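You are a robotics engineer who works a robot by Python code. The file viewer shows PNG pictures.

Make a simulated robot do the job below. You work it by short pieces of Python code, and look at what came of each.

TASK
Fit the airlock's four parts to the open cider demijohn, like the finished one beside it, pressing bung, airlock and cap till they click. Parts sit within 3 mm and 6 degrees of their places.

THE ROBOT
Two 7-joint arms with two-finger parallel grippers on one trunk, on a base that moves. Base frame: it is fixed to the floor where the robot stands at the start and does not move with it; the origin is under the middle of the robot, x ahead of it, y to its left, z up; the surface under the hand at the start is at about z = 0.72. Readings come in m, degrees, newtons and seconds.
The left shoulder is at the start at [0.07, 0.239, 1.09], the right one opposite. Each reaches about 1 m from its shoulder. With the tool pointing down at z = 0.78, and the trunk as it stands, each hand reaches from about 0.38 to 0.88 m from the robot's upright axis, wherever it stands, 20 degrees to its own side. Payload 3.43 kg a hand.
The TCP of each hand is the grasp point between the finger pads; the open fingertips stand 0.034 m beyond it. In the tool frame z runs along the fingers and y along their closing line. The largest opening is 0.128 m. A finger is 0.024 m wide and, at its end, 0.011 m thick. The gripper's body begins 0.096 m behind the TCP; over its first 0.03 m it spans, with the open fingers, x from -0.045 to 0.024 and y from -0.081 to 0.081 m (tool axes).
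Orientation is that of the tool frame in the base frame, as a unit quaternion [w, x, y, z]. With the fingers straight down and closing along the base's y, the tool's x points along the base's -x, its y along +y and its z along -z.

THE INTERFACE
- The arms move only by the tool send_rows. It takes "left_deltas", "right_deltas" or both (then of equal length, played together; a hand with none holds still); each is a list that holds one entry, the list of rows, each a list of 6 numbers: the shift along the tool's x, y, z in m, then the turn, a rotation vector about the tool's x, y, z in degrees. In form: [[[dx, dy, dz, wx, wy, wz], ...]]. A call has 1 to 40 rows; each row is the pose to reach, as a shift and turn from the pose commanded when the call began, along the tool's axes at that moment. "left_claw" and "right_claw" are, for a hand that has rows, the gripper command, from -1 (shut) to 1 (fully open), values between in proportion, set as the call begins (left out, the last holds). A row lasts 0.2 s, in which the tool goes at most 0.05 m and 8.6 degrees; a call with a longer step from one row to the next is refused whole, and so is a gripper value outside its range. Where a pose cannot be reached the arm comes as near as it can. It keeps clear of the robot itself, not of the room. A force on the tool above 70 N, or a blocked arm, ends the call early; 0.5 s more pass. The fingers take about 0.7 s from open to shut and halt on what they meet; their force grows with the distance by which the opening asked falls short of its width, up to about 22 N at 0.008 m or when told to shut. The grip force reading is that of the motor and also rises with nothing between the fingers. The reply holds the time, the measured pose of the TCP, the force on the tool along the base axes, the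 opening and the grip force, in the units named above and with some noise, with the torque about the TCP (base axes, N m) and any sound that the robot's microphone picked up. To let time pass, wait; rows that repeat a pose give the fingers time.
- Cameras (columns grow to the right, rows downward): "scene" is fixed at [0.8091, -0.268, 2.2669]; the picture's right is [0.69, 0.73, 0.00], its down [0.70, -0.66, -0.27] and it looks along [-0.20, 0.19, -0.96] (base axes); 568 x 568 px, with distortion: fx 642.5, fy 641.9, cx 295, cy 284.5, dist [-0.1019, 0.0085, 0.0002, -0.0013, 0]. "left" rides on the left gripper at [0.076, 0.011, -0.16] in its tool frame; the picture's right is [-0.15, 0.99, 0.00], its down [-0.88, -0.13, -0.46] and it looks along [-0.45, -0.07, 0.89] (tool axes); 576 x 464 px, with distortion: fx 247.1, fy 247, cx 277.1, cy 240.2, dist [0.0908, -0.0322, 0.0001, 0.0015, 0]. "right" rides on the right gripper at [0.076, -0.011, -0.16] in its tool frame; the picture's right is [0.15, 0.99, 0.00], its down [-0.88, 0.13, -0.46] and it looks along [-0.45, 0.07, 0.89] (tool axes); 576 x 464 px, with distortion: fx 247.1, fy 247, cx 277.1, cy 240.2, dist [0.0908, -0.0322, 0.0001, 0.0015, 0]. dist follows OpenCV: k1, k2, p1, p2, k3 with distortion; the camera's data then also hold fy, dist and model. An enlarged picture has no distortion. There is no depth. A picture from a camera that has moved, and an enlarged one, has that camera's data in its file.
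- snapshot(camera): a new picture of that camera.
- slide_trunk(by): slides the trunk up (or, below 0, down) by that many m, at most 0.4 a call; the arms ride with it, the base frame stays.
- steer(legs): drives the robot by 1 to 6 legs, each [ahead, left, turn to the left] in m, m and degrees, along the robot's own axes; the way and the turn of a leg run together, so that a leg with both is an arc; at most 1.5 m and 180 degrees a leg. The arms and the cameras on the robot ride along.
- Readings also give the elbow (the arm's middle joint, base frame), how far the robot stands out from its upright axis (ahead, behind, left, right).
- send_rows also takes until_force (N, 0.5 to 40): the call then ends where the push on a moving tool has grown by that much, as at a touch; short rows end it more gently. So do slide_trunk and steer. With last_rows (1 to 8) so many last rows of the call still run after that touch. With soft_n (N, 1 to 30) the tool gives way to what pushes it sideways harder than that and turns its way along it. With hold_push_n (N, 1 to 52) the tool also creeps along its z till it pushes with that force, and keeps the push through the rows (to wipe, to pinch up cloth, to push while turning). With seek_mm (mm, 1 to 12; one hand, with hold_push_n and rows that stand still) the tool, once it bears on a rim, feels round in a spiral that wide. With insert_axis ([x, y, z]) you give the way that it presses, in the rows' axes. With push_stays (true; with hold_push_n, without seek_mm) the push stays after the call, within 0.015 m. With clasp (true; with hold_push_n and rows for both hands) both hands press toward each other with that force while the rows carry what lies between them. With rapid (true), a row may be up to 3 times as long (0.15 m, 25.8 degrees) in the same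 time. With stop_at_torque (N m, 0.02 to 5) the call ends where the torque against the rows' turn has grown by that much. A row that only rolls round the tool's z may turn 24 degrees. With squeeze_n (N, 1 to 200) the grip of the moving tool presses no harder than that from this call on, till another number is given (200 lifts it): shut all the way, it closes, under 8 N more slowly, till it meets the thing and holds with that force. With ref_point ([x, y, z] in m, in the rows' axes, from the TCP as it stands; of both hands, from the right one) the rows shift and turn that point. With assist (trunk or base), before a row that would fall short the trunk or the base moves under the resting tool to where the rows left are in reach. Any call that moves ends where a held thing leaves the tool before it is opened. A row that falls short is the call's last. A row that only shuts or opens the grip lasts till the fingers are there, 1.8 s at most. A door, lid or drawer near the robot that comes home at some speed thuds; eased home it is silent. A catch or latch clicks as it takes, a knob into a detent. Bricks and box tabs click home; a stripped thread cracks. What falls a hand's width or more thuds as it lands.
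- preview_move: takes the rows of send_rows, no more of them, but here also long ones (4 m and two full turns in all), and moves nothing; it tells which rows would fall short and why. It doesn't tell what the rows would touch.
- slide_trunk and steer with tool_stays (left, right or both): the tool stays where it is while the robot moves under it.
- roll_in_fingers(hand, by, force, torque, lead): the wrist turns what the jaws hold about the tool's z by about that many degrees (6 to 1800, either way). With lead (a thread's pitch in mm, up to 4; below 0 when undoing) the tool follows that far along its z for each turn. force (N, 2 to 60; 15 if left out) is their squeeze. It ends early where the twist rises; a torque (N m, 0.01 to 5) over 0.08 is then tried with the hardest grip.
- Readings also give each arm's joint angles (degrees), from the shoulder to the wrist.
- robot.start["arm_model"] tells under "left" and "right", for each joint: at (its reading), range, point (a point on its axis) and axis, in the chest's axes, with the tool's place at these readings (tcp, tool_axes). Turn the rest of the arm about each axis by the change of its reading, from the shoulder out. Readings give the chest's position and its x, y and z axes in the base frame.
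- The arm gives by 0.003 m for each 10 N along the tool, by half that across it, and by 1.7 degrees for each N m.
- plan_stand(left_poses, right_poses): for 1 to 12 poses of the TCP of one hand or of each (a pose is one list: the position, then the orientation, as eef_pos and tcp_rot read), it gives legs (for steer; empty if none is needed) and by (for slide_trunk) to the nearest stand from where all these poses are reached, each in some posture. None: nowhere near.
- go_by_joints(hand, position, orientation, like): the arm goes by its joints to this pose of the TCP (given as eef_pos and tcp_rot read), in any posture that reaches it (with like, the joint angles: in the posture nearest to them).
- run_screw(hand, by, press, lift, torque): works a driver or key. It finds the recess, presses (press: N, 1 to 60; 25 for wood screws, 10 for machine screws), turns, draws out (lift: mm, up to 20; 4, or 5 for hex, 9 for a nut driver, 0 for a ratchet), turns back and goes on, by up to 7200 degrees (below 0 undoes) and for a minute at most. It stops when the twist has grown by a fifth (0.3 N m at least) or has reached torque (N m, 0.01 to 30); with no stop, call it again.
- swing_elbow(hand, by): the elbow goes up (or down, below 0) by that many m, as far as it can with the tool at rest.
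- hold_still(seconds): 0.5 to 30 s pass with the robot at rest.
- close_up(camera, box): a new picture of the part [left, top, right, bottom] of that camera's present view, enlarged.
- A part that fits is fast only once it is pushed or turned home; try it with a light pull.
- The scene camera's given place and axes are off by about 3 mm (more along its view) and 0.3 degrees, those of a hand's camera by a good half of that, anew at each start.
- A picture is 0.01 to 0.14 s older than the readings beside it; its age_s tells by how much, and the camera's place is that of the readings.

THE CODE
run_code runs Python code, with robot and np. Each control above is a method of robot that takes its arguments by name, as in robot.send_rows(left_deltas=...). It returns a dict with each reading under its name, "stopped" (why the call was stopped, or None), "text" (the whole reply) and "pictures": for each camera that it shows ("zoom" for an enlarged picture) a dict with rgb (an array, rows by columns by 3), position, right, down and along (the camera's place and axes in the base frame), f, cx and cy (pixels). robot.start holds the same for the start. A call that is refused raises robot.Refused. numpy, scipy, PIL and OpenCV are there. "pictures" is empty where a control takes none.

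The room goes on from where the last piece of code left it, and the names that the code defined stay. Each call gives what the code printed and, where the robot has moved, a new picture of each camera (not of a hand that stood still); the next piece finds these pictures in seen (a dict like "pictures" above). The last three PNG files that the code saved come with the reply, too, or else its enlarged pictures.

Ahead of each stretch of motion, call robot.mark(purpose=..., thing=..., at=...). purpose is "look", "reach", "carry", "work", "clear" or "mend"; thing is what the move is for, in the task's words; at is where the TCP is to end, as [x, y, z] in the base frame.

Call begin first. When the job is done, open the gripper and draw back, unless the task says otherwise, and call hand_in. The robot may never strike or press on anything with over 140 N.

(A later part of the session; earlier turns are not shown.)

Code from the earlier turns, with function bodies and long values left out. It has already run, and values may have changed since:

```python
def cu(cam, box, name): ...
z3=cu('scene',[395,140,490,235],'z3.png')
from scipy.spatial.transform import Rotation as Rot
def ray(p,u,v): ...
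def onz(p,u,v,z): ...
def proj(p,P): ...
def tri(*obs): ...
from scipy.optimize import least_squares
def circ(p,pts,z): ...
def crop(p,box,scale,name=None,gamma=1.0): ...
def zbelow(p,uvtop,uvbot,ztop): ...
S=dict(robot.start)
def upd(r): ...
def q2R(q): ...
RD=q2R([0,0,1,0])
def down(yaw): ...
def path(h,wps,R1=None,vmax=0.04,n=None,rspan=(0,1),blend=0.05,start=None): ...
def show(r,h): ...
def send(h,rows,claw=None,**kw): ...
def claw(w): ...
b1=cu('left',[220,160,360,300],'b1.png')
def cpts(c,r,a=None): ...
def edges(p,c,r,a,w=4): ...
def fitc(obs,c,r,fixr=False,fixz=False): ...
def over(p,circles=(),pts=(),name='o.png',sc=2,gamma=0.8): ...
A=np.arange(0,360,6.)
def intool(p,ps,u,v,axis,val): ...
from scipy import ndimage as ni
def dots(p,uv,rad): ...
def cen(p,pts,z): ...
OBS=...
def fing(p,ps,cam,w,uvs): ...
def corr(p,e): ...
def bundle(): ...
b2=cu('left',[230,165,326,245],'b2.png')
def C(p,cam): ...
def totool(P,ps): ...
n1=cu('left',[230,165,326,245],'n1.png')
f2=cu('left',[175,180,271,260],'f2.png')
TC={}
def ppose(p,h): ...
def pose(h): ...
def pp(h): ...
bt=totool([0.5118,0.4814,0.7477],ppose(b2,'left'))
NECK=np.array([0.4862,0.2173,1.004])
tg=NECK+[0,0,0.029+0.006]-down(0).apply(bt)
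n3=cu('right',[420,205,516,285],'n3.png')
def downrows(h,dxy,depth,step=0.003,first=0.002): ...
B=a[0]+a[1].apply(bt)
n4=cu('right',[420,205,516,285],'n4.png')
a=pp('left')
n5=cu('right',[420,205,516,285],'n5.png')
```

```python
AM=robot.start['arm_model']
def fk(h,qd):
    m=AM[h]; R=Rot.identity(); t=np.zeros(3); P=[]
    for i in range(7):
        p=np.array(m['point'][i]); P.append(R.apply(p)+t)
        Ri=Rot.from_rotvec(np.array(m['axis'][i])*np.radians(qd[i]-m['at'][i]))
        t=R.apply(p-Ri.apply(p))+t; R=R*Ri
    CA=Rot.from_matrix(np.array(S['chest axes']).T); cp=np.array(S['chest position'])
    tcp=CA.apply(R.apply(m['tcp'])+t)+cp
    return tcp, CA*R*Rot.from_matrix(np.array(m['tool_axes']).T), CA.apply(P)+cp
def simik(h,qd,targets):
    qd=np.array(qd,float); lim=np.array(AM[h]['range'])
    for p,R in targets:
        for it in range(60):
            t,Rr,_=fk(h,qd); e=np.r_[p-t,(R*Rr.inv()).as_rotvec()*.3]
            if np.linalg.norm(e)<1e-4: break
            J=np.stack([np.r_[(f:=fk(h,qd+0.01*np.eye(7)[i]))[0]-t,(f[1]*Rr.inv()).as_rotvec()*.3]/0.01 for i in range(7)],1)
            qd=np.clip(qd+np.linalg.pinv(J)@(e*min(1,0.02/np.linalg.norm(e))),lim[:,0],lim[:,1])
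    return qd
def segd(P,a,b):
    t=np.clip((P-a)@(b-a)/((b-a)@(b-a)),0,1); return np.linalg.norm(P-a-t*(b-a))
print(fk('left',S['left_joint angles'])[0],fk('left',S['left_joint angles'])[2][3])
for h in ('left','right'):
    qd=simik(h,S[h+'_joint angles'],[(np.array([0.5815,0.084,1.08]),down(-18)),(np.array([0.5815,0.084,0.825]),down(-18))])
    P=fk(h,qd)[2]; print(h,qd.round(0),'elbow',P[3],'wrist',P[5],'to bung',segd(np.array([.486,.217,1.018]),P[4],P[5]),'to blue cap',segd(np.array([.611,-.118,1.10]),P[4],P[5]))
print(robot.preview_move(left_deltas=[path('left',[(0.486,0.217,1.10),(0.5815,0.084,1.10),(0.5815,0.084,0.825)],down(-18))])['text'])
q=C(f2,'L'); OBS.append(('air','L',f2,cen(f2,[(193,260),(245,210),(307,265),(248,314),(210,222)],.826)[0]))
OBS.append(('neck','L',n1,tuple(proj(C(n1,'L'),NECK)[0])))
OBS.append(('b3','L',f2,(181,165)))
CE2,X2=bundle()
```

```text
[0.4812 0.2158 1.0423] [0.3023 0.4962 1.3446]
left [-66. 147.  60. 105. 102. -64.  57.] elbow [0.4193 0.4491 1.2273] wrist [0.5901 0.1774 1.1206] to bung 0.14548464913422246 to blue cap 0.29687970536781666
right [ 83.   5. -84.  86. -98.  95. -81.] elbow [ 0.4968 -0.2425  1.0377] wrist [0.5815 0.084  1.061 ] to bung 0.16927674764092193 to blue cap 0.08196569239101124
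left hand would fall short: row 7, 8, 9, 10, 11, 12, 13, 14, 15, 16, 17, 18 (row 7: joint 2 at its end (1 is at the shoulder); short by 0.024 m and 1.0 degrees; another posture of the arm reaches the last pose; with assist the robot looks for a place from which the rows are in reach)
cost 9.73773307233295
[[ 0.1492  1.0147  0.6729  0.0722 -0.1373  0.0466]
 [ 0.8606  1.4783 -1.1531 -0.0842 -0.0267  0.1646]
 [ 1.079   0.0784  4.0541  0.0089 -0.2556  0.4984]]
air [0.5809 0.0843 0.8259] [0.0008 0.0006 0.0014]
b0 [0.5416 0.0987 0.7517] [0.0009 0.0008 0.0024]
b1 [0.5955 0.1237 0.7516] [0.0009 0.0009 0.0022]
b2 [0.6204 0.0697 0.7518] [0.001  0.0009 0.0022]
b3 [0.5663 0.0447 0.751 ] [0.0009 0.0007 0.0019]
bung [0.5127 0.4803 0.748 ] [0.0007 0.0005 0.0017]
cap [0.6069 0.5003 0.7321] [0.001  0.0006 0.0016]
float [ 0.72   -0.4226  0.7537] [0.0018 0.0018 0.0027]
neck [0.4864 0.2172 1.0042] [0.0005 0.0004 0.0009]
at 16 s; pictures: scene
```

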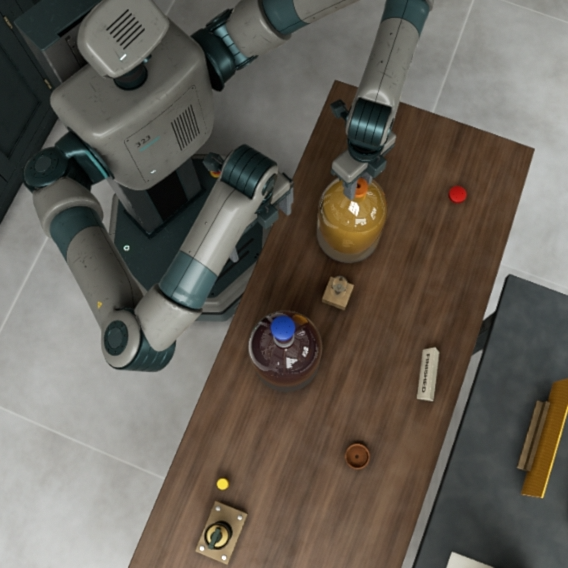

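```python
cp0=list(S['chest position'])
for dz in (0.15,0.2,0.25):
    S['chest position']=[cp0[0],cp0[1],cp0[2]+dz]; print('dz',dz)
    qd=S['right_joint angles']
    for nm,T in [('air',[((0.5815,0.084,1.12),-18),((0.5815,0.084,0.825),-18)]),('neck',[((0.5815,0.084,1.16),-18),((0.486,0.217,1.14),0)]),('float',[((0.45,-0.05,1.2),0),((0.6,-0.35,1.15),0),((0.72,-0.42,0.78),0)])]:
        qd=simik('right',qd,[(np.array(p),down(y)) for p,y in T]); t,_,P=fk('right',qd)
        print('  R',nm,qd.round(0),'err',round(np.linalg.norm(t-T[-1][0]),3),'elbow',P[3],'to blue',round(segd(np.array([.611,-.118,1.10]),P[4],P[5]),3))
    qd=S['left_joint angles']
    for nm,T in [('cap',[((0.607,0.5,1.1),0),((0.607,0.5,0.757),0)]),('neck',[((0.6,0.45,1.16),0),((0.486,0.217,1.125),0)])]:
        qd=simik('left',qd,[(np.array(p),down(y)) for p,y in T]); t,_,P=fk('left',qd)
        print('  L',nm,qd.round(0),'err',round(np.linalg.norm(t-T[-1][0]),3),'elbow',P[3])
S['chest position']=cp0
g=cu('scene',[90,130,320,380],'g.png')
P=fk('right',S['right_joint angles'])[2]; print(proj(g,P), g['f']/np.linalg.norm(P[5]-g['position']))
```

```text
dz 0.15
  R air [  71.    4.  -91.   80. -108.   85.  -85.] err 0.0 elbow [ 0.4772 -0.2351  1.1017] to blue 0.077
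  R neck [ 96. -13. -75.  80. -86. 104. -86.] err 0.0 elbow [ 0.4768 -0.1105  1.2921] to blue 0.271
  R float [  64.   38.  -72.   55. -107.   79. -165.] err 0.0 elbow [ 0.395  -0.4775  1.0899] to blue 0.329
  L cap [-66. 132.  29.  82. 111. -39.  20.] err 0.176 elbow [0.3552 0.5467 1.3354]
  L neck [-36. 147.  38. 122. 123. -58.  59.] err 0.0 elbow [0.31   0.4559 1.5233]
dz 0.2
  R air [  68.    3.  -93.   76. -111.   81.  -87.] err 0.0 elbow [ 0.4668 -0.2277  1.1245] to blue 0.081
  R neck [ 92. -13. -78.  82. -90. 102. -85.] err 0.0 elbow [ 0.481  -0.1143  1.3082] to blue 0.277
  R float [  61.   34.  -74.   47. -107.   74. -168.] err 0.0 elbow [ 0.4001 -0.4559  1.1196] to blue 0.325
  L cap [-66. 133.  29.  81. 110. -35.  21.] err 0.238 elbow [0.3581 0.5435 1.3866]
  L neck [-42. 147.  37. 124. 116. -54.  64.] err 0.0 elbow [0.3369 0.4562 1.5479]
dz 0.25
  R air [  64.    1.  -94.   70. -113.   77.  -90.] err 0.0 elbow [ 0.4544 -0.2169  1.1483] to blue 0.089
  R neck [ 87. -12. -81.  83. -94.  99. -85.] err 0.0 elbow [ 0.482  -0.1172  1.3245] to blue 0.284
  R float [  60.   30.  -79.   36. -102.   67. -172.] err 0.0 elbow [ 0.411  -0.4232  1.1534] to blue 0.316
  L cap [-66. 133.  28.  80. 108. -31.  23.] err 0.299 elbow [0.3609 0.5405 1.4378]
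  L neck [-48. 147.  37. 125. 108. -51.  70.] err 0.0 elbow [0.364  0.4564 1.5664]
[[ 10.6033  56.7314]
 [-56.5513 109.859 ]
 [-14.3951 212.8368]
 [128.2252 470.9829]
 [221.0668 373.2274]
 [378.7207  96.2325]
 [384.1668 129.6783]] 1418.745906706994
at 16 s; pictures: g.png
```

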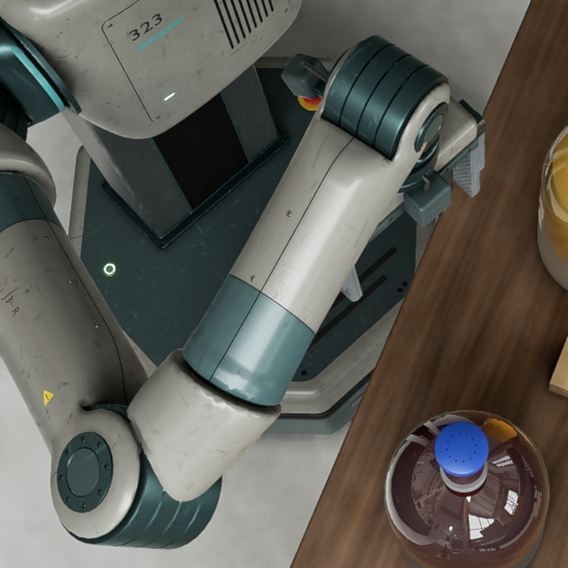

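```python
def ikz(h,qd,p,R,ez):
    lim=np.array(AM[h]['range'])
    def f(q):
        t,Rr,P=fk(h,q); return np.r_[(t-p)*10,(R*Rr.inv()).as_rotvec()*3,(P[3][2]-ez)*1]
    s=least_squares(f,np.clip(qd,lim[:,0]+.1,lim[:,1]-.1),bounds=(lim[:,0],lim[:,1])); return s.x
for up in (0.08,0.15,0.2):
    t0,R0,P=fk('right',S['right_joint angles'])
    qd=ikz('right',S['right_joint angles'],t0,R0,P[3][2]+up); print('up',up,qd.round(0),fk('right',qd)[2][3])
    for nm,T in [('above',[((0.5815,0.084,1.10),-18)]),('air',[((0.5815,0.084,0.825),-18)]),('neck',[((0.5815,0.084,1.16),-18),((0.486,0.217,1.15),0)]),('float',[((0.45,-0.05,1.2),0),((0.6,-0.35,1.15),-30),((0.72,-0.42,0.78),-30)])]:
        qd=simik('right',qd,[(np.array(p),down(y)) for p,y in T]); t,_,P=fk('right',qd)
        print('  R',nm,qd.round(0),'err',round(np.linalg.norm(t-T[-1][0]),3),'elbow',P[3],'to blue',round(segd(np.array([.611,-.118,1.10]),P[4],P[5]),3))
print(robot.preview_move(left_deltas=[path('left',[(0.486,0.217,1.10),(0.607,0.5,1.08),(0.607,0.5,0.757)],down(0))])['text'])
print(robot.preview_move(left_deltas=[path('left',[(0.486,0.217,1.16)],down(0))])['text'])
print(robot.preview_move(right_deltas=[path('right',[(0.5815,0.084,1.16),(0.486,0.217,1.17)],down(0))])['text'])
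```

```text
up 0.08 [118.  19. -80. 109. -58.  99. -86.] [ 0.434  -0.3519  1.2889]
  R above [114.   2. -88.  74. -67.  99. -88.] err 0.0 elbow [ 0.4607 -0.2246  1.2684] to blue 0.219
  R air [  95.    4. -101.   86.  -85.   80.  -81.] err 0.0 elbow [ 0.499  -0.2389  1.1182] to blue 0.06
  R neck [120. -14. -82.  64. -63. 102. -97.] err 0.0 elbow [ 0.4198 -0.1031  1.2993] to blue 0.302
  R float [  86.   44.  -94.   66.  -90.   82. -128.] err 0.0 elbow [ 0.3988 -0.5149  1.0623] to blue 0.332
up 0.15 [131.  20. -96. 109. -51.  86. -95.] [ 0.3846 -0.3547  1.3589]
  R above [ 124.    1. -103.   74.  -54.   89.  -94.] err 0.0 elbow [ 0.4307 -0.2184  1.3227] to blue 0.26
  R air [ 106.    0. -117.   86.  -71.   65.  -84.] err 0.0 elbow [ 0.487  -0.2134  1.1913] to blue 0.083
  R neck [ 129.  -14.  -95.   64.  -50.   94. -102.] err 0.0 elbow [ 0.3906 -0.1045  1.3423] to blue 0.34
  R float [  95.   43. -113.   66.  -78.   73. -129.] err 0.0 elbow [ 0.4058 -0.5073  1.1054] to blue 0.331
up 0.2 [ 141.   18. -109.  109.  -43.   77. -103.] [ 0.3395 -0.3403  1.4089]
  R above [ 131.   -1. -116.   74.  -43.   82. -100.] err 0.0 elbow [ 0.4022 -0.2018  1.3599] to blue 0.284
  R air [ 114.   -5. -129.   86.  -58.   55.  -90.] err 0.0 elbow [ 0.4678 -0.1787  1.2411] to blue 0.117
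  R neck [ 135.  -15. -106.   64.  -39.   88. -108.] err 0.0 elbow [ 0.3622 -0.0974  1.3712] to blue 0.372
  R float [ 102.   40. -128.   66.  -68.   66. -131.] err 0.0 elbow [ 0.4138 -0.4925  1.1399] to blue 0.33
every row is in reach
every row is in reach
right hand would fall short: row 9, 10, 11, 12, 13 (row 9: the arm would meet the other arm; short by 0.028 m and 0.0 degrees; no clear posture reaches the last pose from here; it does with the base -0.071 m ahead and 0.071 to the left; with assist the robot looks for a place from which the rows are in reach)
at 16 s; pictures: scene
```

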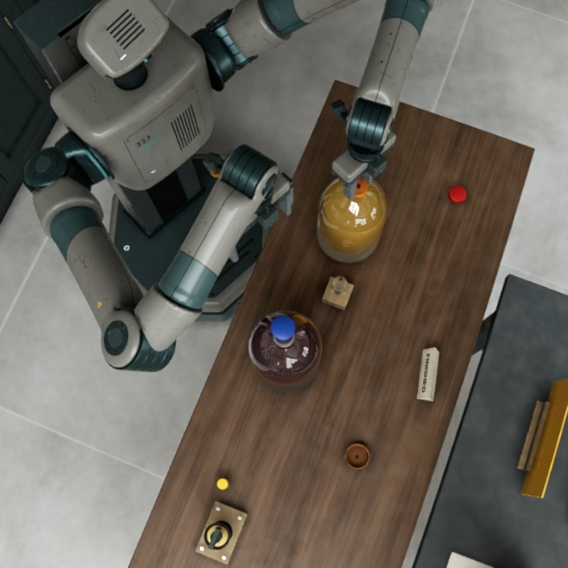

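```python
print(simik('left',robot.start['left_joint angles'],[(np.array([0.513,0.482,0.93]),down(0)),(np.array([0.513,0.482,0.805]),down(0))]))
robot.mark(purpose='clear',thing='bung',at=[0.486,0.217,1.075])
r=send('left',[[0]*6],claw(0.075))
robot.mark(purpose='reach',thing='cap',at=[0.607,0.5003,0.757])
r=send('left',path('left',[(0.4862,0.2173,1.095),(0.56,0.39,1.075),(0.607,0.5003,0.92),(0.607,0.5003,0.79)],down(0),blend=[0.03,0.09,0.07],vmax=0.046))
k1=cu('left',[230,165,326,245],'k1.png')
n6=cu('right',[420,205,516,285],'n6.png')
n7=cu('scene',[325,158,390,223],'n7.png')
a=pp('left')
```

```text
[-46.5588 120.226   20.4644 108.1964 102.6127 -56.1249  31.7376]
t 16.5 stopped None
  left eef_pos [0.484, 0.2158, 1.04]
  left tcp_rot [0.004, -0.002, 1.0, 0.0]
  left wrist_force [0.2, 0.2, 0.3]
  left torque [-0.01, 0.0, 0.0]
  left grip_width 0.0746
  left grip_force 0.1
  left elbow [0.3018, 0.4943, 1.3434]
  left joint angles [-39.3, 139.7, 55.0, 119.3, 123.0, -75.3, 63.1]
  | left joints allow a turn about the tool's z of: [240.0, -110.0]
  | trunk travel left (down, up): [-0.57, 0.37]
  | chest position: [0.0039, 0.0014, 1.0893]
t 20.6 stopped None
  left eef_pos [0.6063, 0.5027, 0.7914]
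  left tcp_rot [-0.002, 0.0, 1.0, 0.002]
  left wrist_force [0.5, 0.1, -0.6]
  left torque [0.03, -0.02, 0.0]
  left grip_width 0.0746
  left grip_force 0.0
  left elbow [0.3225, 0.5682, 1.2066]
  left joint angles [-58.9, 128.2, 28.2, 88.6, 113.4, -56.3, 19.3]
  | left joints allow a turn about the tool's z of: [190.0, -170.0]
  | trunk travel left (down, up): [-0.57, 0.37]
  | chest position: [0.0043, 0.002, 1.0892]
left pose [0.6076 0.5031 0.7939] [0.1068 0.1635 0.0273]
at 21 s; pictures: scene, left, k1.png, n6.png, n7.png
```

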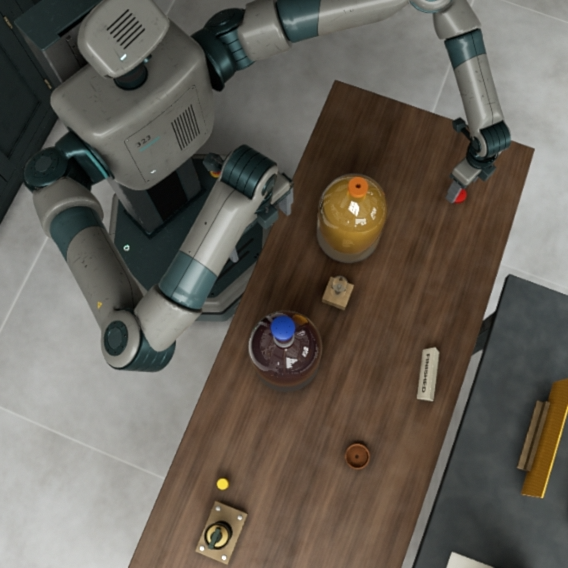

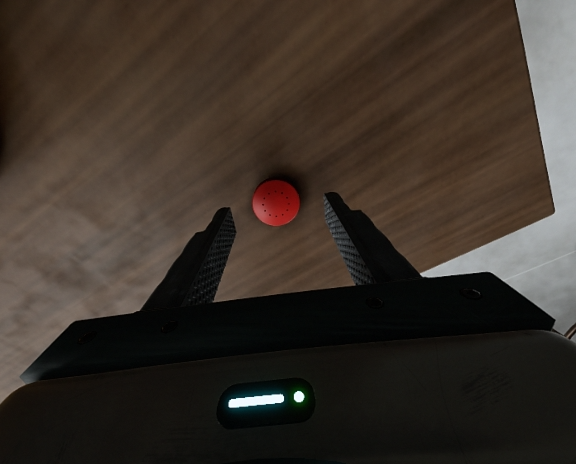

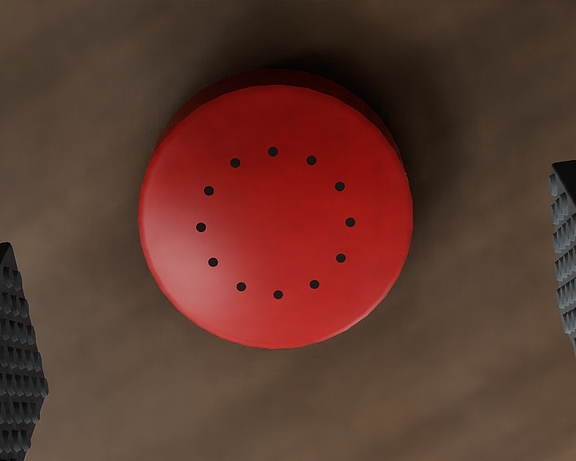

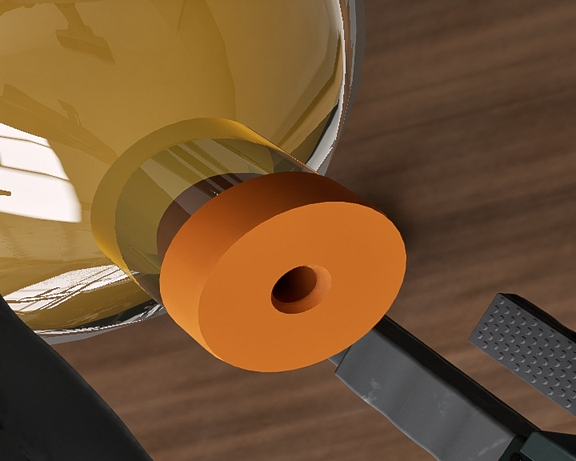

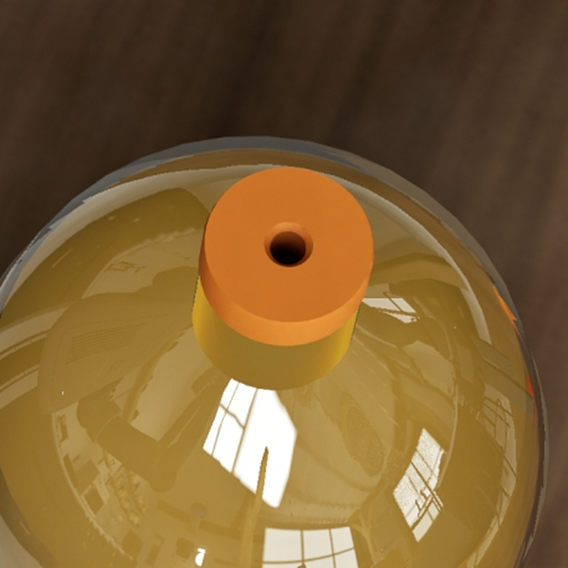

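```python
def dots(p,uv,rad,k=21):
    im=p['rgb'].astype(float)[...,0]; yy,xx=np.mgrid[:im.shape[0],:im.shape[1]]
    bg=ni.median_filter(im,k); d=np.clip(bg-im,0,None)*(((xx-uv[0])**2+(yy-uv[1])**2)<rad**2)
    L,n=ni.label(d>0.3*d.max()); return np.array(ni.center_of_mass(d,L,range(1,n+1)))[:,::-1]
D=dots(k1,(275,223),90); print(len(D))
for z in (0.730,0.732,0.734): print(z,circ(C(k1,'L'),D,z)[0]*1000, circ(C(b1,'L'),dots(b1,(346.5,382),41,11),z)[0]*1000, circ(C(z3,'S'),dots(z3,(371,322),33,11),z)[0]*1000)
OBS.append(('cap','L',k1,cen(k1,D,0.732)[0]))
q=C(k1,'L'); print(circ(q,[(277,85),(413,215),(275,349),(138,220)],0.7315), zbelow(q,(277,85),(277,69),0.7315))
qq=C(n6,'R'); E6=edges(qq,NECK+[0,0,0.0135],0.0206,A,4); q7=C(n7,'S'); c7,_=circ(q7,[(288,167),(372,244),(288,322),(204,244)],1.0175); E7=edges(q7,[*c7[:2],1.0175],0.0206,A,3)
print(fitc([(qq,E6),(q7,E7)],NECK+[0,0,0.0135],0.0206))
OBS+=[('bung2','R',n6,cen(n6,E6,1.0175)[0]),('bung2','S',n7,cen(n7,E7,1.0175)[0])]
CE2,X2=bundle()
crop(k1,(130,40,420,200),3,'c1.png',0.45)
```

```text
12
0.73 [607.8396 501.352   12.1983] [608.1491 500.3189  12.1278] [606.5165 501.5865  12.048 ]
0.732 [607.1754 501.4634  12.0894] [606.7123 500.2451  12.0248] [606.7806 500.5848  12.0323]
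0.734 [606.5112 501.5747  11.9805] [605.2756 500.1713  11.9219] [607.0448 499.5831  12.0166]
(array([0.6071, 0.5015, 0.0223]), np.float64(8.66439932647664e-06)) (np.float64(0.7205), np.float64(0.04))
(array([0.4863, 0.2168, 1.0176]), 0.02054, 0.067)
cost 11.24322730482566
[[-0.0471  0.9276  0.6883  0.0499 -0.0785  0.0224]
 [ 0.9103  1.381  -1.1734 -0.1128 -0.0391  0.1511]
 [ 0.5991  0.2086  3.3206 -0.0025 -0.2289  0.484 ]]
air [0.5814 0.0843 0.8254] [0.0008 0.0006 0.0014]
b0 [0.5419 0.0988 0.751 ] [0.0008 0.0008 0.0024]
b1 [0.5959 0.1238 0.751 ] [0.0008 0.0009 0.0022]
b2 [0.6209 0.0698 0.7513] [0.0009 0.0008 0.0022]
b3 [0.5668 0.0447 0.7503] [0.0008 0.0007 0.0019]
bung [0.5129 0.4805 0.7478] [0.0007 0.0005 0.0016]
bung2 [0.4865 0.217  1.0175] [0.0006 0.0009 0.0013]
cap [0.6074 0.501  0.7313] [0.0007 0.0006 0.0015]
float [ 0.7206 -0.423   0.7534] [0.0018 0.0017 0.0026]
neck [0.4865 0.2173 1.004 ] [0.0005 0.0004 0.0009]
at 21 s; pictures: c1.png
```

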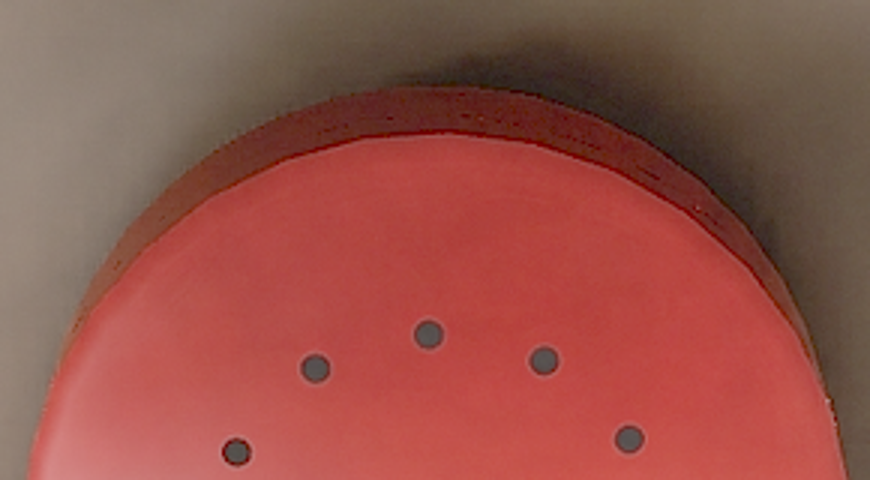

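```python
r=send('left',path('left',[(0.607,0.501,0.757)],None,n=4))
a=pp('left')
r=send('left',[[0]*6],-1)
a=pp('left')
k2=cu('left',[230,175,326,255],'k2.png')
D2=dots(k2,tuple(proj(C(k2,'L'),[0.607,0.5015,0.732])[0]),105); c,_=circ(C(k2,'L'),D2,0.7325); print(len(D2),c*1000)
ct=totool([c[0],c[1],0.7325],ppose(k2,'left')); print(ct)
```

```text
t 21.8 stopped None
  left eef_pos [0.6049, 0.4996, 0.7541]
  left tcp_rot [-0.003, 0.0, 1.0, 0.002]
  left wrist_force [-0.2, 0.9, -0.8]
  left torque [0.0, -0.01, 0.01]
  left grip_width 0.0746
  left grip_force 0.1
  left elbow [0.3368, 0.5623, 1.1916]
  left joint angles [-63.4, 129.0, 28.2, 88.0, 112.4, -52.3, 20.1]
  | left joints allow a turn about the tool's z of: [190.0, -170.0]
  | trunk travel left (down, up): [-0.57, 0.37]
  | chest position: [0.0056, 0.002, 1.0899]
left pose [0.606  0.4985 0.7555] [0.0049 0.2998 0.0273]
t 23.0 stopped None
  left eef_pos [0.6048, 0.4996, 0.7541]
  left tcp_rot [-0.003, 0.0, 1.0, 0.001]
  left wrist_force [-0.6, -0.3, 1.1]
  left torque [0.02, 0.04, 0.02]
  left grip_width 0.0432
  left grip_force 21.8
  left elbow [0.3355, 0.5624, 1.1899]
  left joint angles [-63.4, 129.0, 28.3, 87.9, 112.5, -52.4, 20.0]
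  | left joints allow a turn about the tool's z of: [190.0, -170.0]
  | trunk travel left (down, up): [-0.57, 0.37]
  | chest position: [0.0054, 0.0018, 1.0899]
left pose [0.6058 0.4986 0.7556] [-0.0372  0.3402  0.0501]
12 [606.2321 499.1955  12.026 ]
[-0.0006  0.0006  0.0231]
at 23 s; pictures: scene, left, k2.png
```

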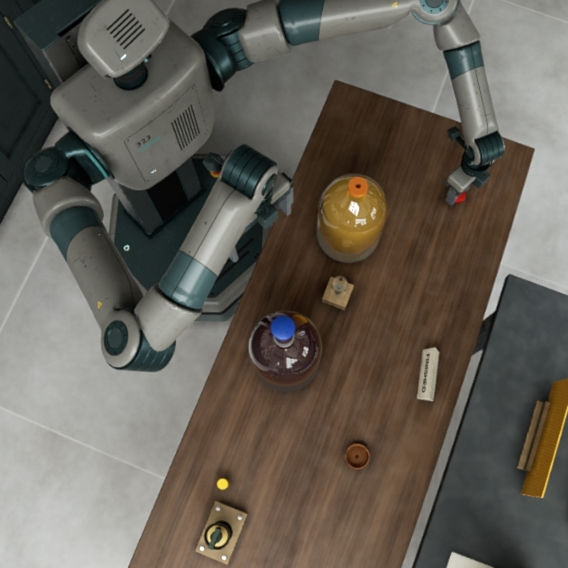

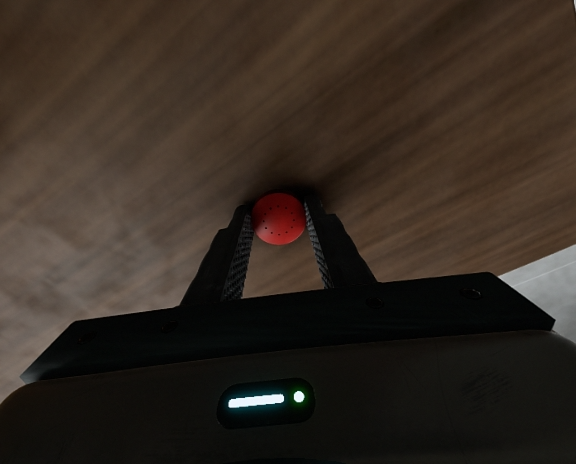

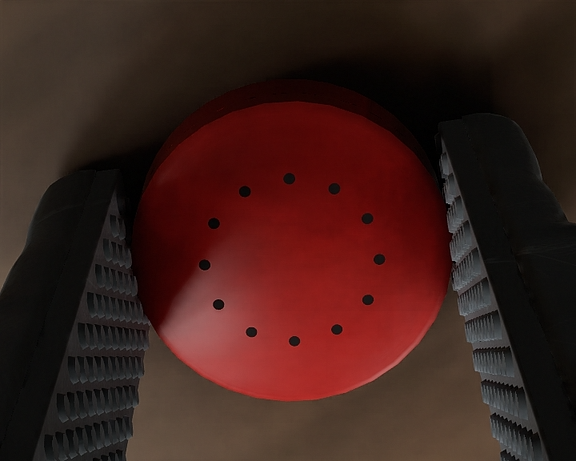

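```python
robot.mark(purpose='carry',thing='cap',at=[0.53,0.46,1.14])
r=send('left',path('left',[(0.606,0.4986,0.86),(0.53,0.46,1.14)],down(0),blend=0.08,vmax=0.046))
for ez in (1.25,1.27,1.29):
    qg=ikz('right',[114,-5,-129,86,-58,55,-90],np.array([0.5815,0.0843,0.825]),down(-18),ez); t,_,P=fk('right',qg)
    print(ez,qg.round(0),P[3],'to blue',segd(np.array([.611,-.118,1.10]),P[4],P[5]))
    qh=simik('right',qg,[(np.array([0.5815,0.0843,1.08]),down(-18))]); print('  hover',qh.round(0),fk('right',qh)[2][3])
    qn=simik('right',qh,[(np.array([0.5815,0.0843,1.16]),down(-18)),(np.array([0.486,0.217,1.15]),down(0))]); print('  neck',qn.round(0),fk('right',qn)[0],fk('right',qn)[2][3])
    qn=simik('right',qn,[(np.array([0.486,0.217,1.09]),down(0))]); print('  neck low',qn.round(0),fk('right',qn)[0])
    q0=np.array(S['right_joint angles'])
    print('  way',[fk('right',q0+(qh-q0)*s)[0].round(3).tolist() for s in (.25,.5,.75)])
w1=cu('left',[40,165,136,245],'w1.png')
```

```text
t 26.0 stopped None
  left eef_pos [0.528, 0.4613, 1.14]
  left tcp_rot [0.003, 0.001, 1.0, -0.002]
  left wrist_force [-0.9, 0.1, -0.2]
  left torque [0.02, -0.04, -0.03]
  left grip_width 0.0432
  left grip_force 22.0
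  left elbow [0.2016, 0.5567, 1.3459]
  left joint angles [-21.1, 129.9, 30.7, 92.6, 126.8, -91.2, 21.2]
  | left joints allow a turn about the tool's z of: [200.0, -160.0]
  | trunk travel left (down, up): [-0.57, 0.37]
  | chest position: [0.004, 0.0032, 1.0896]
1.25 [ 115.   -6. -132.   87.  -55.   53.  -92.] [ 0.463  -0.1698  1.25  ] to blue 0.12362007567999404
  hover [ 132.   -2. -119.   76.  -41.   78. -101.] [ 0.4007 -0.1978  1.3615]
  neck [ 137.  -15. -108.   65.  -37.   87. -109.] [0.486 0.217 1.15 ] [ 0.356  -0.0951  1.3772]
  neck low [ 134.  -15. -110.   72.  -39.   79. -106.] [0.486 0.217 1.09 ]
  way [[0.441, 0.026, 1.102], [0.464, 0.061, 1.083], [0.511, 0.082, 1.071]]
1.27 [ 119.   -9. -138.   87.  -46.   48.  -97.] [ 0.4494 -0.1464  1.27  ] to blue 0.1408103594319269
  hover [ 135.   -4. -125.   76.  -35.   75. -105.] [ 0.3837 -0.1828  1.3785]
  neck [ 140.  -17. -114.   65.  -30.   85. -113.] [0.486 0.217 1.15 ] [ 0.3384 -0.0873  1.3899]
  neck low [ 138.  -16. -116.   72.  -32.   76. -111.] [0.486 0.217 1.09 ]
  way [[0.434, 0.029, 1.099], [0.454, 0.065, 1.077], [0.504, 0.085, 1.065]]
1.29 [ 123.  -15. -145.   87.  -33.   43. -106.] [ 0.4291 -0.1124  1.29  ] to blue 0.16128241841860433
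  hover [ 140.   -8. -134.   76.  -24.   71. -112.] [ 0.3591 -0.1571  1.3975]
  neck [ 145.  -19. -122.   65.  -21.   82. -119.] [0.486 0.217 1.15 ] [ 0.312  -0.0724  1.4042]
  neck low [ 143.  -19. -124.   72.  -22.   73. -117.] [0.486 0.217 1.09 ]
  way [[0.423, 0.032, 1.094], [0.438, 0.069, 1.068], [0.492, 0.089, 1.055]]
at 26 s; pictures: scene, left, w1.png
```

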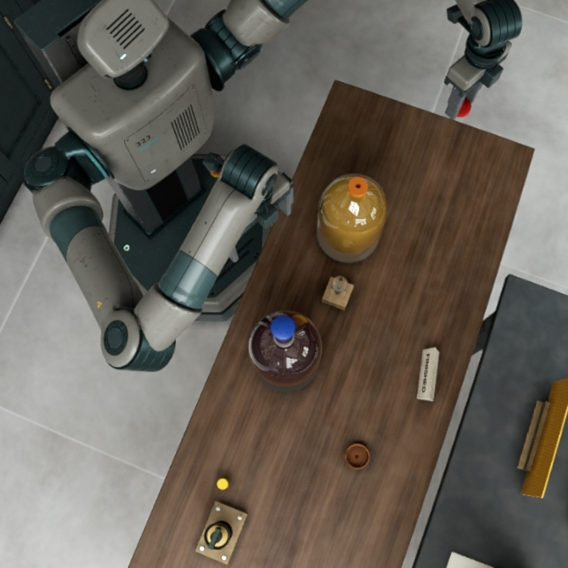

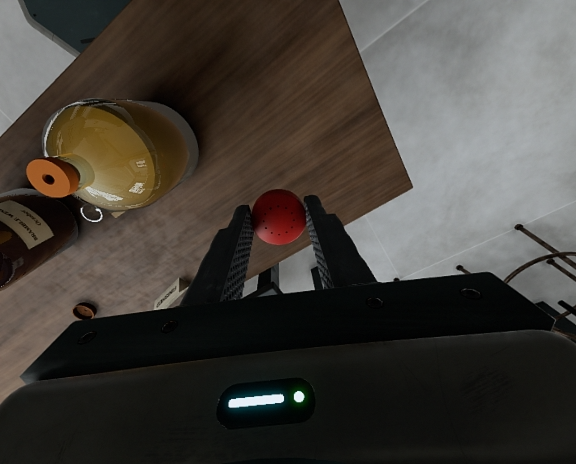

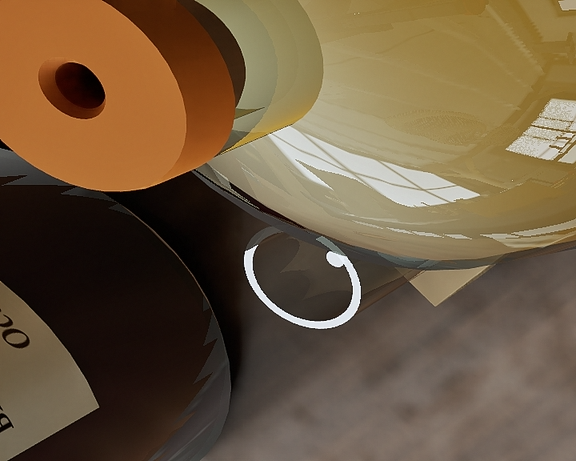

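```python
def quat(R): x,y,z,w=R.as_quat(); return [float(w),float(x),float(y),float(z)]
robot.mark(purpose='reach',thing='airlock',at=[0.5815,0.0843,0.825])
r=upd(robot.go_by_joints(hand='right',position=[0.5815,0.0843,1.085],orientation=quat(down(-18)),like=[135,-4,-125,76,-35,75,-105])); show(r,'right')
a=pp('right')
qg=simik('right',S['right_joint angles'],[(np.array([0.5815,0.0843,0.825]),down(-18))]); P=fk('right',qg)[2]; print(qg,P[3],segd(np.array([.611,-.118,1.10]),P[4],P[5]))
print(robot.preview_move(right_deltas=[path('right',[(0.5815,0.0843,0.825)],down(-18))])['text'])
a1=cu('right',[230,120,326,200],'a1.png')
```

```text
t 29.5 stopped None
  right eef_pos [0.5818, 0.0843, 1.0854]
  right tcp_rot [-0.002, 0.156, 0.988, 0.0]
  right wrist_force [-0.7, 0.7, -0.5]
  right torque [0.03, -0.01, 0.02]
  right grip_width 0.1279
  right grip_force 0.1
  right elbow [0.3902, -0.1975, 1.3709]
  right joint angles [133.7, -2.1, -121.1, 76.2, -38.3, 77.3, -102.7]
  | trunk travel left (down, up): [-0.57, 0.37]
  | chest position: [0.0046, 0.0021, 1.0893]
right pose [0.5808 0.0839 1.0845] [ -0.033    0.3743 -17.7712]
[ 116.6934   -7.3868 -134.0487   86.5468  -51.1534   50.5676  -93.4703] [ 0.4578 -0.1604  1.2589] 0.13088883149152006
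every row is in reach
at 30 s; pictures: scene, right, a1.png
```

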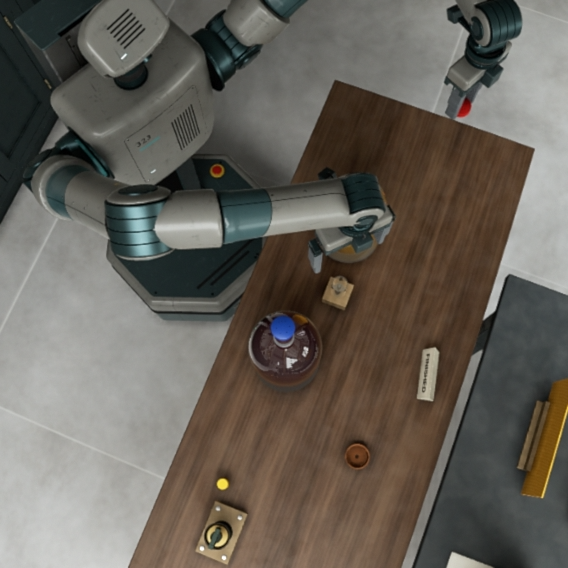

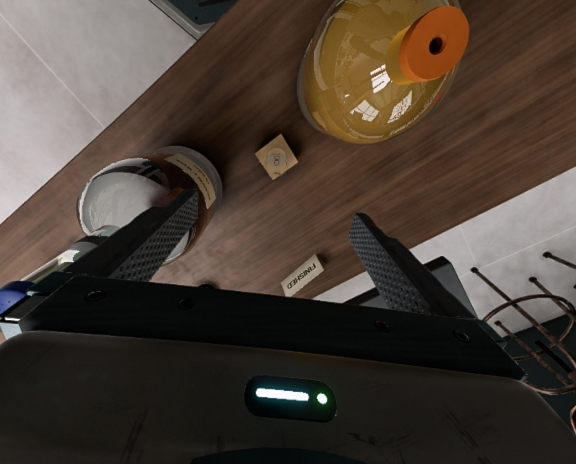

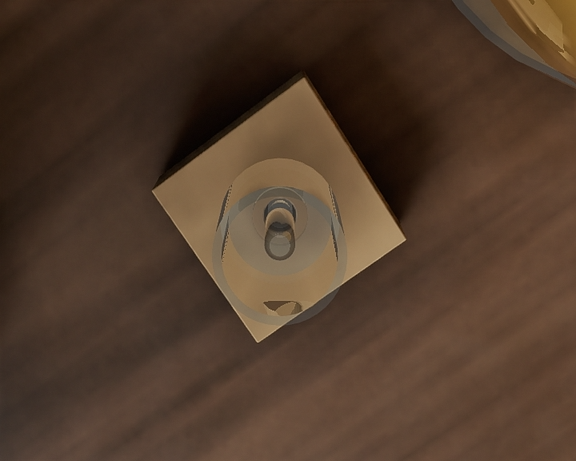

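```python
a2=cu('right',[385,0,495,90],'a2.png')
a3=cu('right',[0,215,125,325],'a3.png')
OBS+=[('air','R',a1,cen(a1,[(280,187),(347,256),(280,324),(211,256)],.826)[0]),('b0','R',a1,(305,77)),('b1','R',a1,(406,239)),('b2','R',a1,(258,343)),('b3','R',a1,(152,191))]
OBS+=[('air','L',w1,cen(w1,[(244,265),(325,329),(361,290),(270,312),(345,255)],.826)[0])]
OBS+=[('bung2','L',w1,cen(w1,[(38,76),(105,99),(66,59),(80,119)],1.0175)[0])]
CE2,X2=bundle()
r=send('right',path('right',[(*X2['air'][:2],0.872)],down(-18)),claw(0.07))
a=pp('right')
a4=cu('right',[228,165,324,245],'a4.png')
```

```text
cost 13.145564744958014
[[-0.1875  0.8817  0.7452  0.0434 -0.0356  0.022 ]
 [ 0.741   1.2964 -1.1111 -0.1446  0.0079  0.1246]
 [ 0.0157  0.0814  4.0732 -0.0006 -0.1961  0.4319]]
air [0.5813 0.0845 0.8259] [0.0006 0.0005 0.0012]
b0 [0.5419 0.0992 0.7509] [0.0006 0.0007 0.002 ]
b1 [0.5958 0.1243 0.751 ] [0.0007 0.0007 0.002 ]
b2 [0.621  0.0703 0.7513] [0.0007 0.0007 0.0019]
b3 [0.5669 0.0451 0.7506] [0.0007 0.0006 0.0017]
bung [0.5127 0.4805 0.7483] [0.0006 0.0005 0.0015]
bung2 [0.4863 0.2168 1.018 ] [0.0005 0.0006 0.0009]
cap [0.6072 0.5011 0.7318] [0.0007 0.0005 0.0013]
float [ 0.7209 -0.4222  0.7537] [0.0015 0.0014 0.0024]
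neck [0.4865 0.2174 1.004 ] [0.0004 0.0004 0.0008]
t 32.2 stopped None
  right eef_pos [0.5827, 0.0846, 0.8718]
  right tcp_rot [0.003, 0.156, 0.988, -0.001]
  right wrist_force [0.4, 0.2, 0.1]
  right torque [-0.04, 0.01, 0.0]
  right grip_width 0.0696
  right grip_force 0.1
  right elbow [0.4532, -0.1824, 1.2796]
  right joint angles [119.0, -4.4, -128.6, 87.3, -52.8, 56.5, -92.2]
  | right joints allow a turn about the tool's z of: [280.0, -90.0]
  | trunk travel left (down, up): [-0.57, 0.37]
  | chest position: [0.0037, 0.0026, 1.0903]
right pose [0.5823 0.0847 0.8712] [ -0.2223  -0.2505 -17.9392]
at 32 s; pictures: scene, right, a2.png, a3.png, a4.png
```

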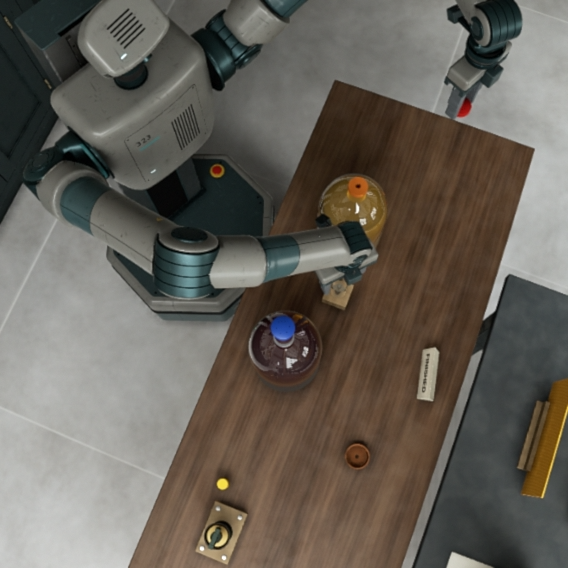

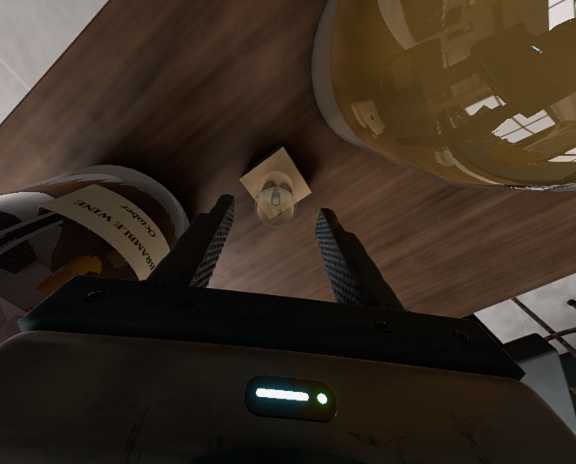

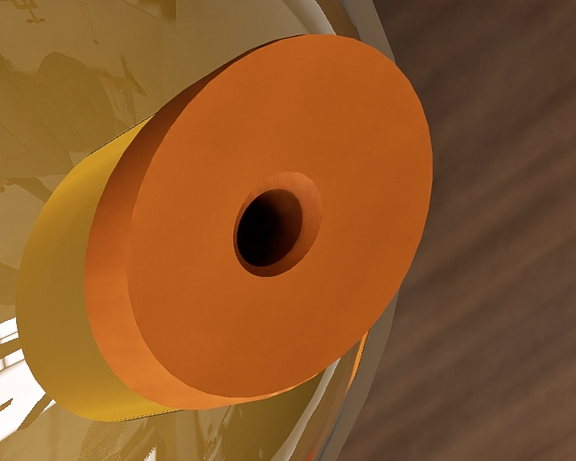

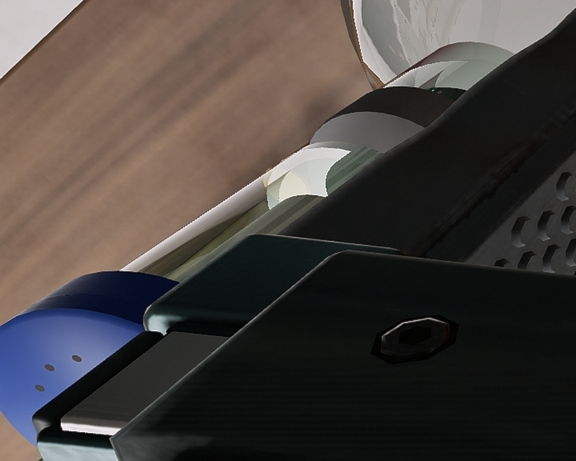

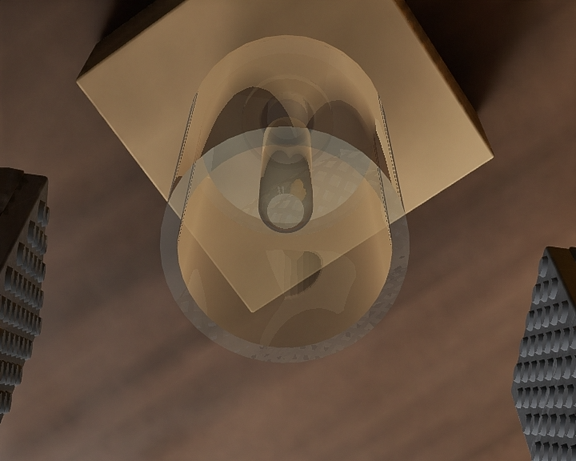

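```python
pa4=ppose(a4,'right')
for uv in [(47,177),(10,410),(548,246),(512,385)]: print(intool(C(a4,'R'),pa4,*uv,2,0.034), intool(corr(a4,CE2['R']),pa4,*uv,2,0.034))
q=C(a4,'R'); c,_=circ(q,[(285,127),(410,245),(285,363),(161,245)],0.826)
E4=edges(q,[*c[:2],0.826],c[2],A,3); print(fitc([(q,E4)],[*c[:2],0.826],c[2],fixz=True))
E4i=edges(q,[*c[:2],0.826],0.0163,A,3); print(fitc([(q,E4i)],[*c[:2],0.826],0.0163,fixz=True))
print(zbelow(q,(285,127),(287,35),0.826))
OBS+=[('air','R',a4,cen(a4,E4,.826)[0]),('b1','R',a4,(493,157)),('b2','R',a4,(252,312)),('b3','R',a4,(77,81))]
q=C(a2,'R'); Eb=edges(q,[0.4863,0.217,1.0176],0.0206,A,8); print(fitc([(q,Eb)],[0.4863,0.217,1.0176],0.0206,fixz=True)); 
c,_=circ(q,[(325,35),(433,160),(240,398),(128,275),(380,310)],1.0176); print(c)
OBS+=[('bung2','R',a2,tuple(proj(q,[c[0],c[1],1.0176])[0]))]
CE2,X2=bundle()
w2=cu('left',[0,100,200,300],'w2.png')
w3=cu('scene',[295,170,415,310],'w3.png')
```

```text
[ 0.0107 -0.0354  0.034 ] [ 0.0107 -0.0354  0.034 ]
[-0.0268 -0.0386  0.034 ] [-0.0267 -0.0386  0.034 ]
[0.0109 0.0366 0.034 ] [0.0108 0.0367 0.034 ]
[-0.0116  0.0362  0.034 ] [-0.0116  0.0362  0.034 ]
(array([0.5815, 0.0844, 0.826 ]), 0.019, 0.025)
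(array([0.5815, 0.0844, 0.826 ]), 0.01635, 0.024)
(np.float64(0.7643), np.float64(0.16))
(array([0.4862, 0.2163, 1.0176]), 0.02052, 0.052)
[0.4861 0.2163 0.0204]
cost 14.069991747457358
[[-0.1885  0.8332  0.6499  0.0193 -0.0425  0.0157]
 [ 0.8529  1.0624 -1.1243 -0.1994 -0.0142  0.1131]
 [-0.3935 -0.1682  4.193  -0.0165 -0.1785  0.4145]]
air [0.5814 0.0845 0.8261] [0.0005 0.0004 0.0011]
b0 [0.5421 0.0991 0.7512] [0.0006 0.0006 0.0019]
b1 [0.5961 0.124  0.7517] [0.0006 0.0005 0.0016]
b2 [0.6212 0.0701 0.7517] [0.0006 0.0004 0.0015]
b3 [0.5673 0.045  0.751 ] [0.0005 0.0004 0.0015]
bung [0.5128 0.4805 0.7482] [0.0006 0.0005 0.0014]
bung2 [0.4863 0.2165 1.018 ] [0.0004 0.0005 0.0008]
cap [0.6073 0.501  0.7318] [0.0006 0.0005 0.0012]
float [ 0.7212 -0.4222  0.7541] [0.0013 0.0013 0.0022]
neck [0.4865 0.2173 1.004 ] [0.0004 0.0004 0.0008]
at 32 s; pictures: w2.png, w3.png
```

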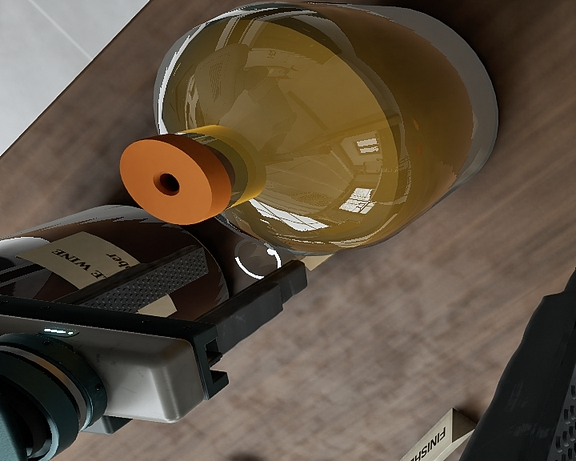

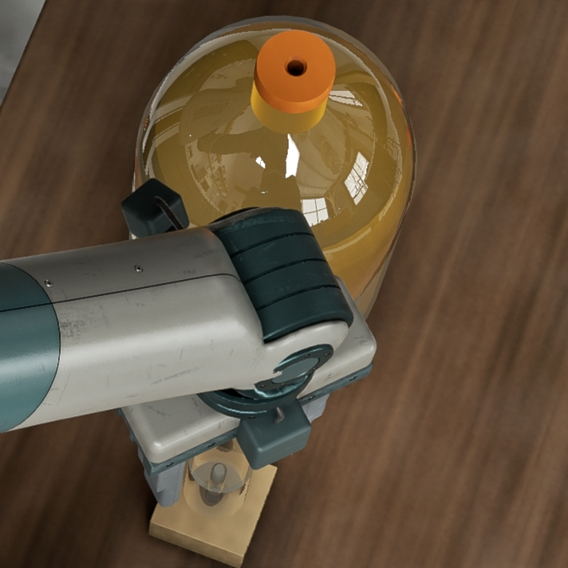

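```python
r=send('right',path('right',[(0.5816,0.0840,0.826)],down(-18),n=5))
a=pp('right')
r=send('right',[[0]*6],-1)
a=pp('right')
a5=cu('right',[222,185,330,272],'a5.png')
```

```text
t 33.7 stopped None
  right eef_pos [0.5829, 0.0827, 0.8277]
  right tcp_rot [0.0, 0.159, 0.987, 0.003]
  right wrist_force [0.9, -0.7, 0.1]
  right torque [0.02, 0.02, 0.01]
  right grip_width 0.0696
  right grip_force 0.0
  right elbow [0.4672, -0.1874, 1.2433]
  right joint angles [113.8, -3.9, -128.2, 87.4, -58.6, 55.0, -88.8]
  | right joints allow a turn about the tool's z of: [280.0, -90.0]
  | trunk travel left (down, up): [-0.57, 0.37]
  | chest position: [0.0038, 0.0026, 1.0898]
right pose [0.5809 0.084  0.8259] [  0.1151   0.1832 -18.3208]
t 34.5 stopped None
  right eef_pos [0.5828, 0.0826, 0.8274]
  right tcp_rot [-0.001, 0.159, 0.987, 0.002]
  right wrist_force [-0.2, 0.2, 1.1]
  right torque [0.02, -0.02, 0.04]
  right grip_width 0.0361
  right grip_force 21.4
  right elbow [0.4728, -0.184, 1.2411]
  right joint angles [113.8, -3.9, -128.2, 87.3, -58.5, 55.1, -88.9]
  | right joints allow a turn about the tool's z of: [280.0, -90.0]
  | trunk travel left (down, up): [-0.57, 0.37]
  | chest position: [0.0038, 0.0025, 1.0898]
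right pose [0.5808 0.0839 0.8254] [ -0.001    0.2652 -18.3186]
at 35 s; pictures: scene, right, a5.png
```

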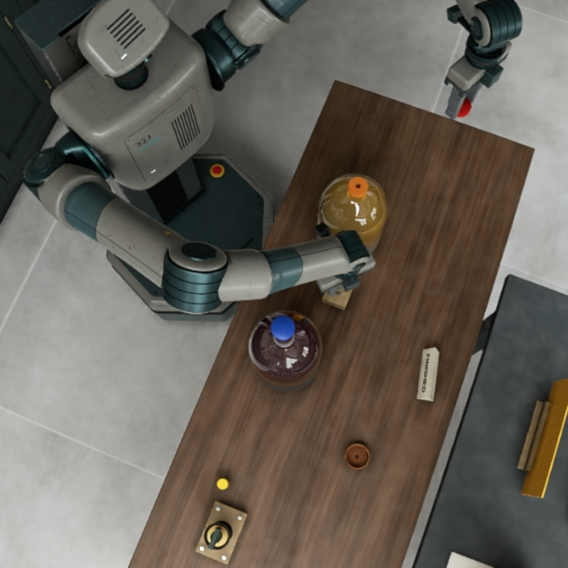

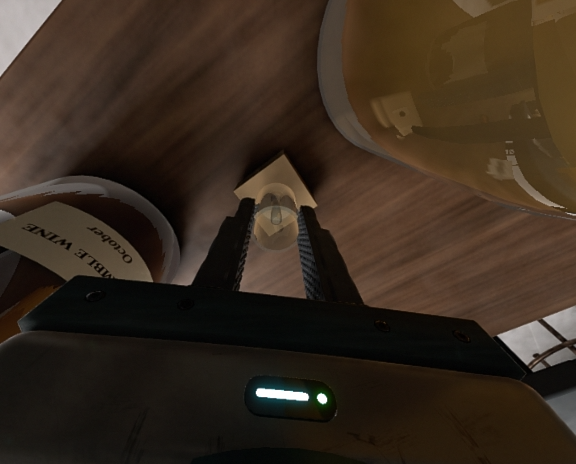

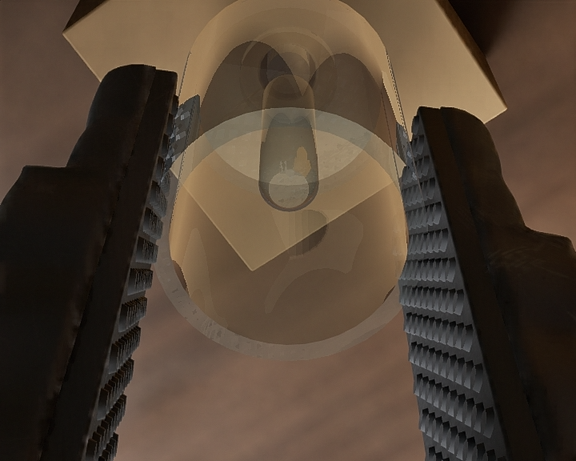

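```python
a6=cu('right',[228,175,324,255],'a6.png')
robot.mark(purpose='carry',thing='airlock',at=[0.4862,0.2167,1.14])
rows=path('right',[(0.5808,0.0839,1.165),(0.4862,0.2167,1.145)],None,blend=0.11,vmax=0.042)
print(robot.preview_move(right_deltas=[rows])['text'])
r=send('right',rows)
a=pp('right')
a7=cu('right',[228,175,324,255],'a7.png')
w4=cu('left',[0,150,110,240],'w4.png')
```

```text
every row is in reach
t 38.8 stopped None
  right eef_pos [0.4868, 0.2147, 1.1475]
  right tcp_rot [-0.001, 0.159, 0.987, 0.002]
  right wrist_force [0.1, 0.6, 1.4]
  right torque [-0.03, 0.01, 0.02]
  right grip_width 0.0361
  right grip_force 22.0
  right elbow [0.3547, -0.0966, 1.3781]
  right joint angles [136.7, -14.6, -107.4, 65.8, -36.9, 86.4, -90.4]
  | right joints allow a turn about the tool's z of: [10.0, -90.0]
  | trunk travel left (down, up): [-0.57, 0.37]
  | chest position: [0.0033, 0.0031, 1.0901]
right pose [0.4867 0.217  1.1468] [  0.0445   0.1728 -18.2923]
at 39 s; pictures: scene, right, a6.png, a7.png, w4.png
```

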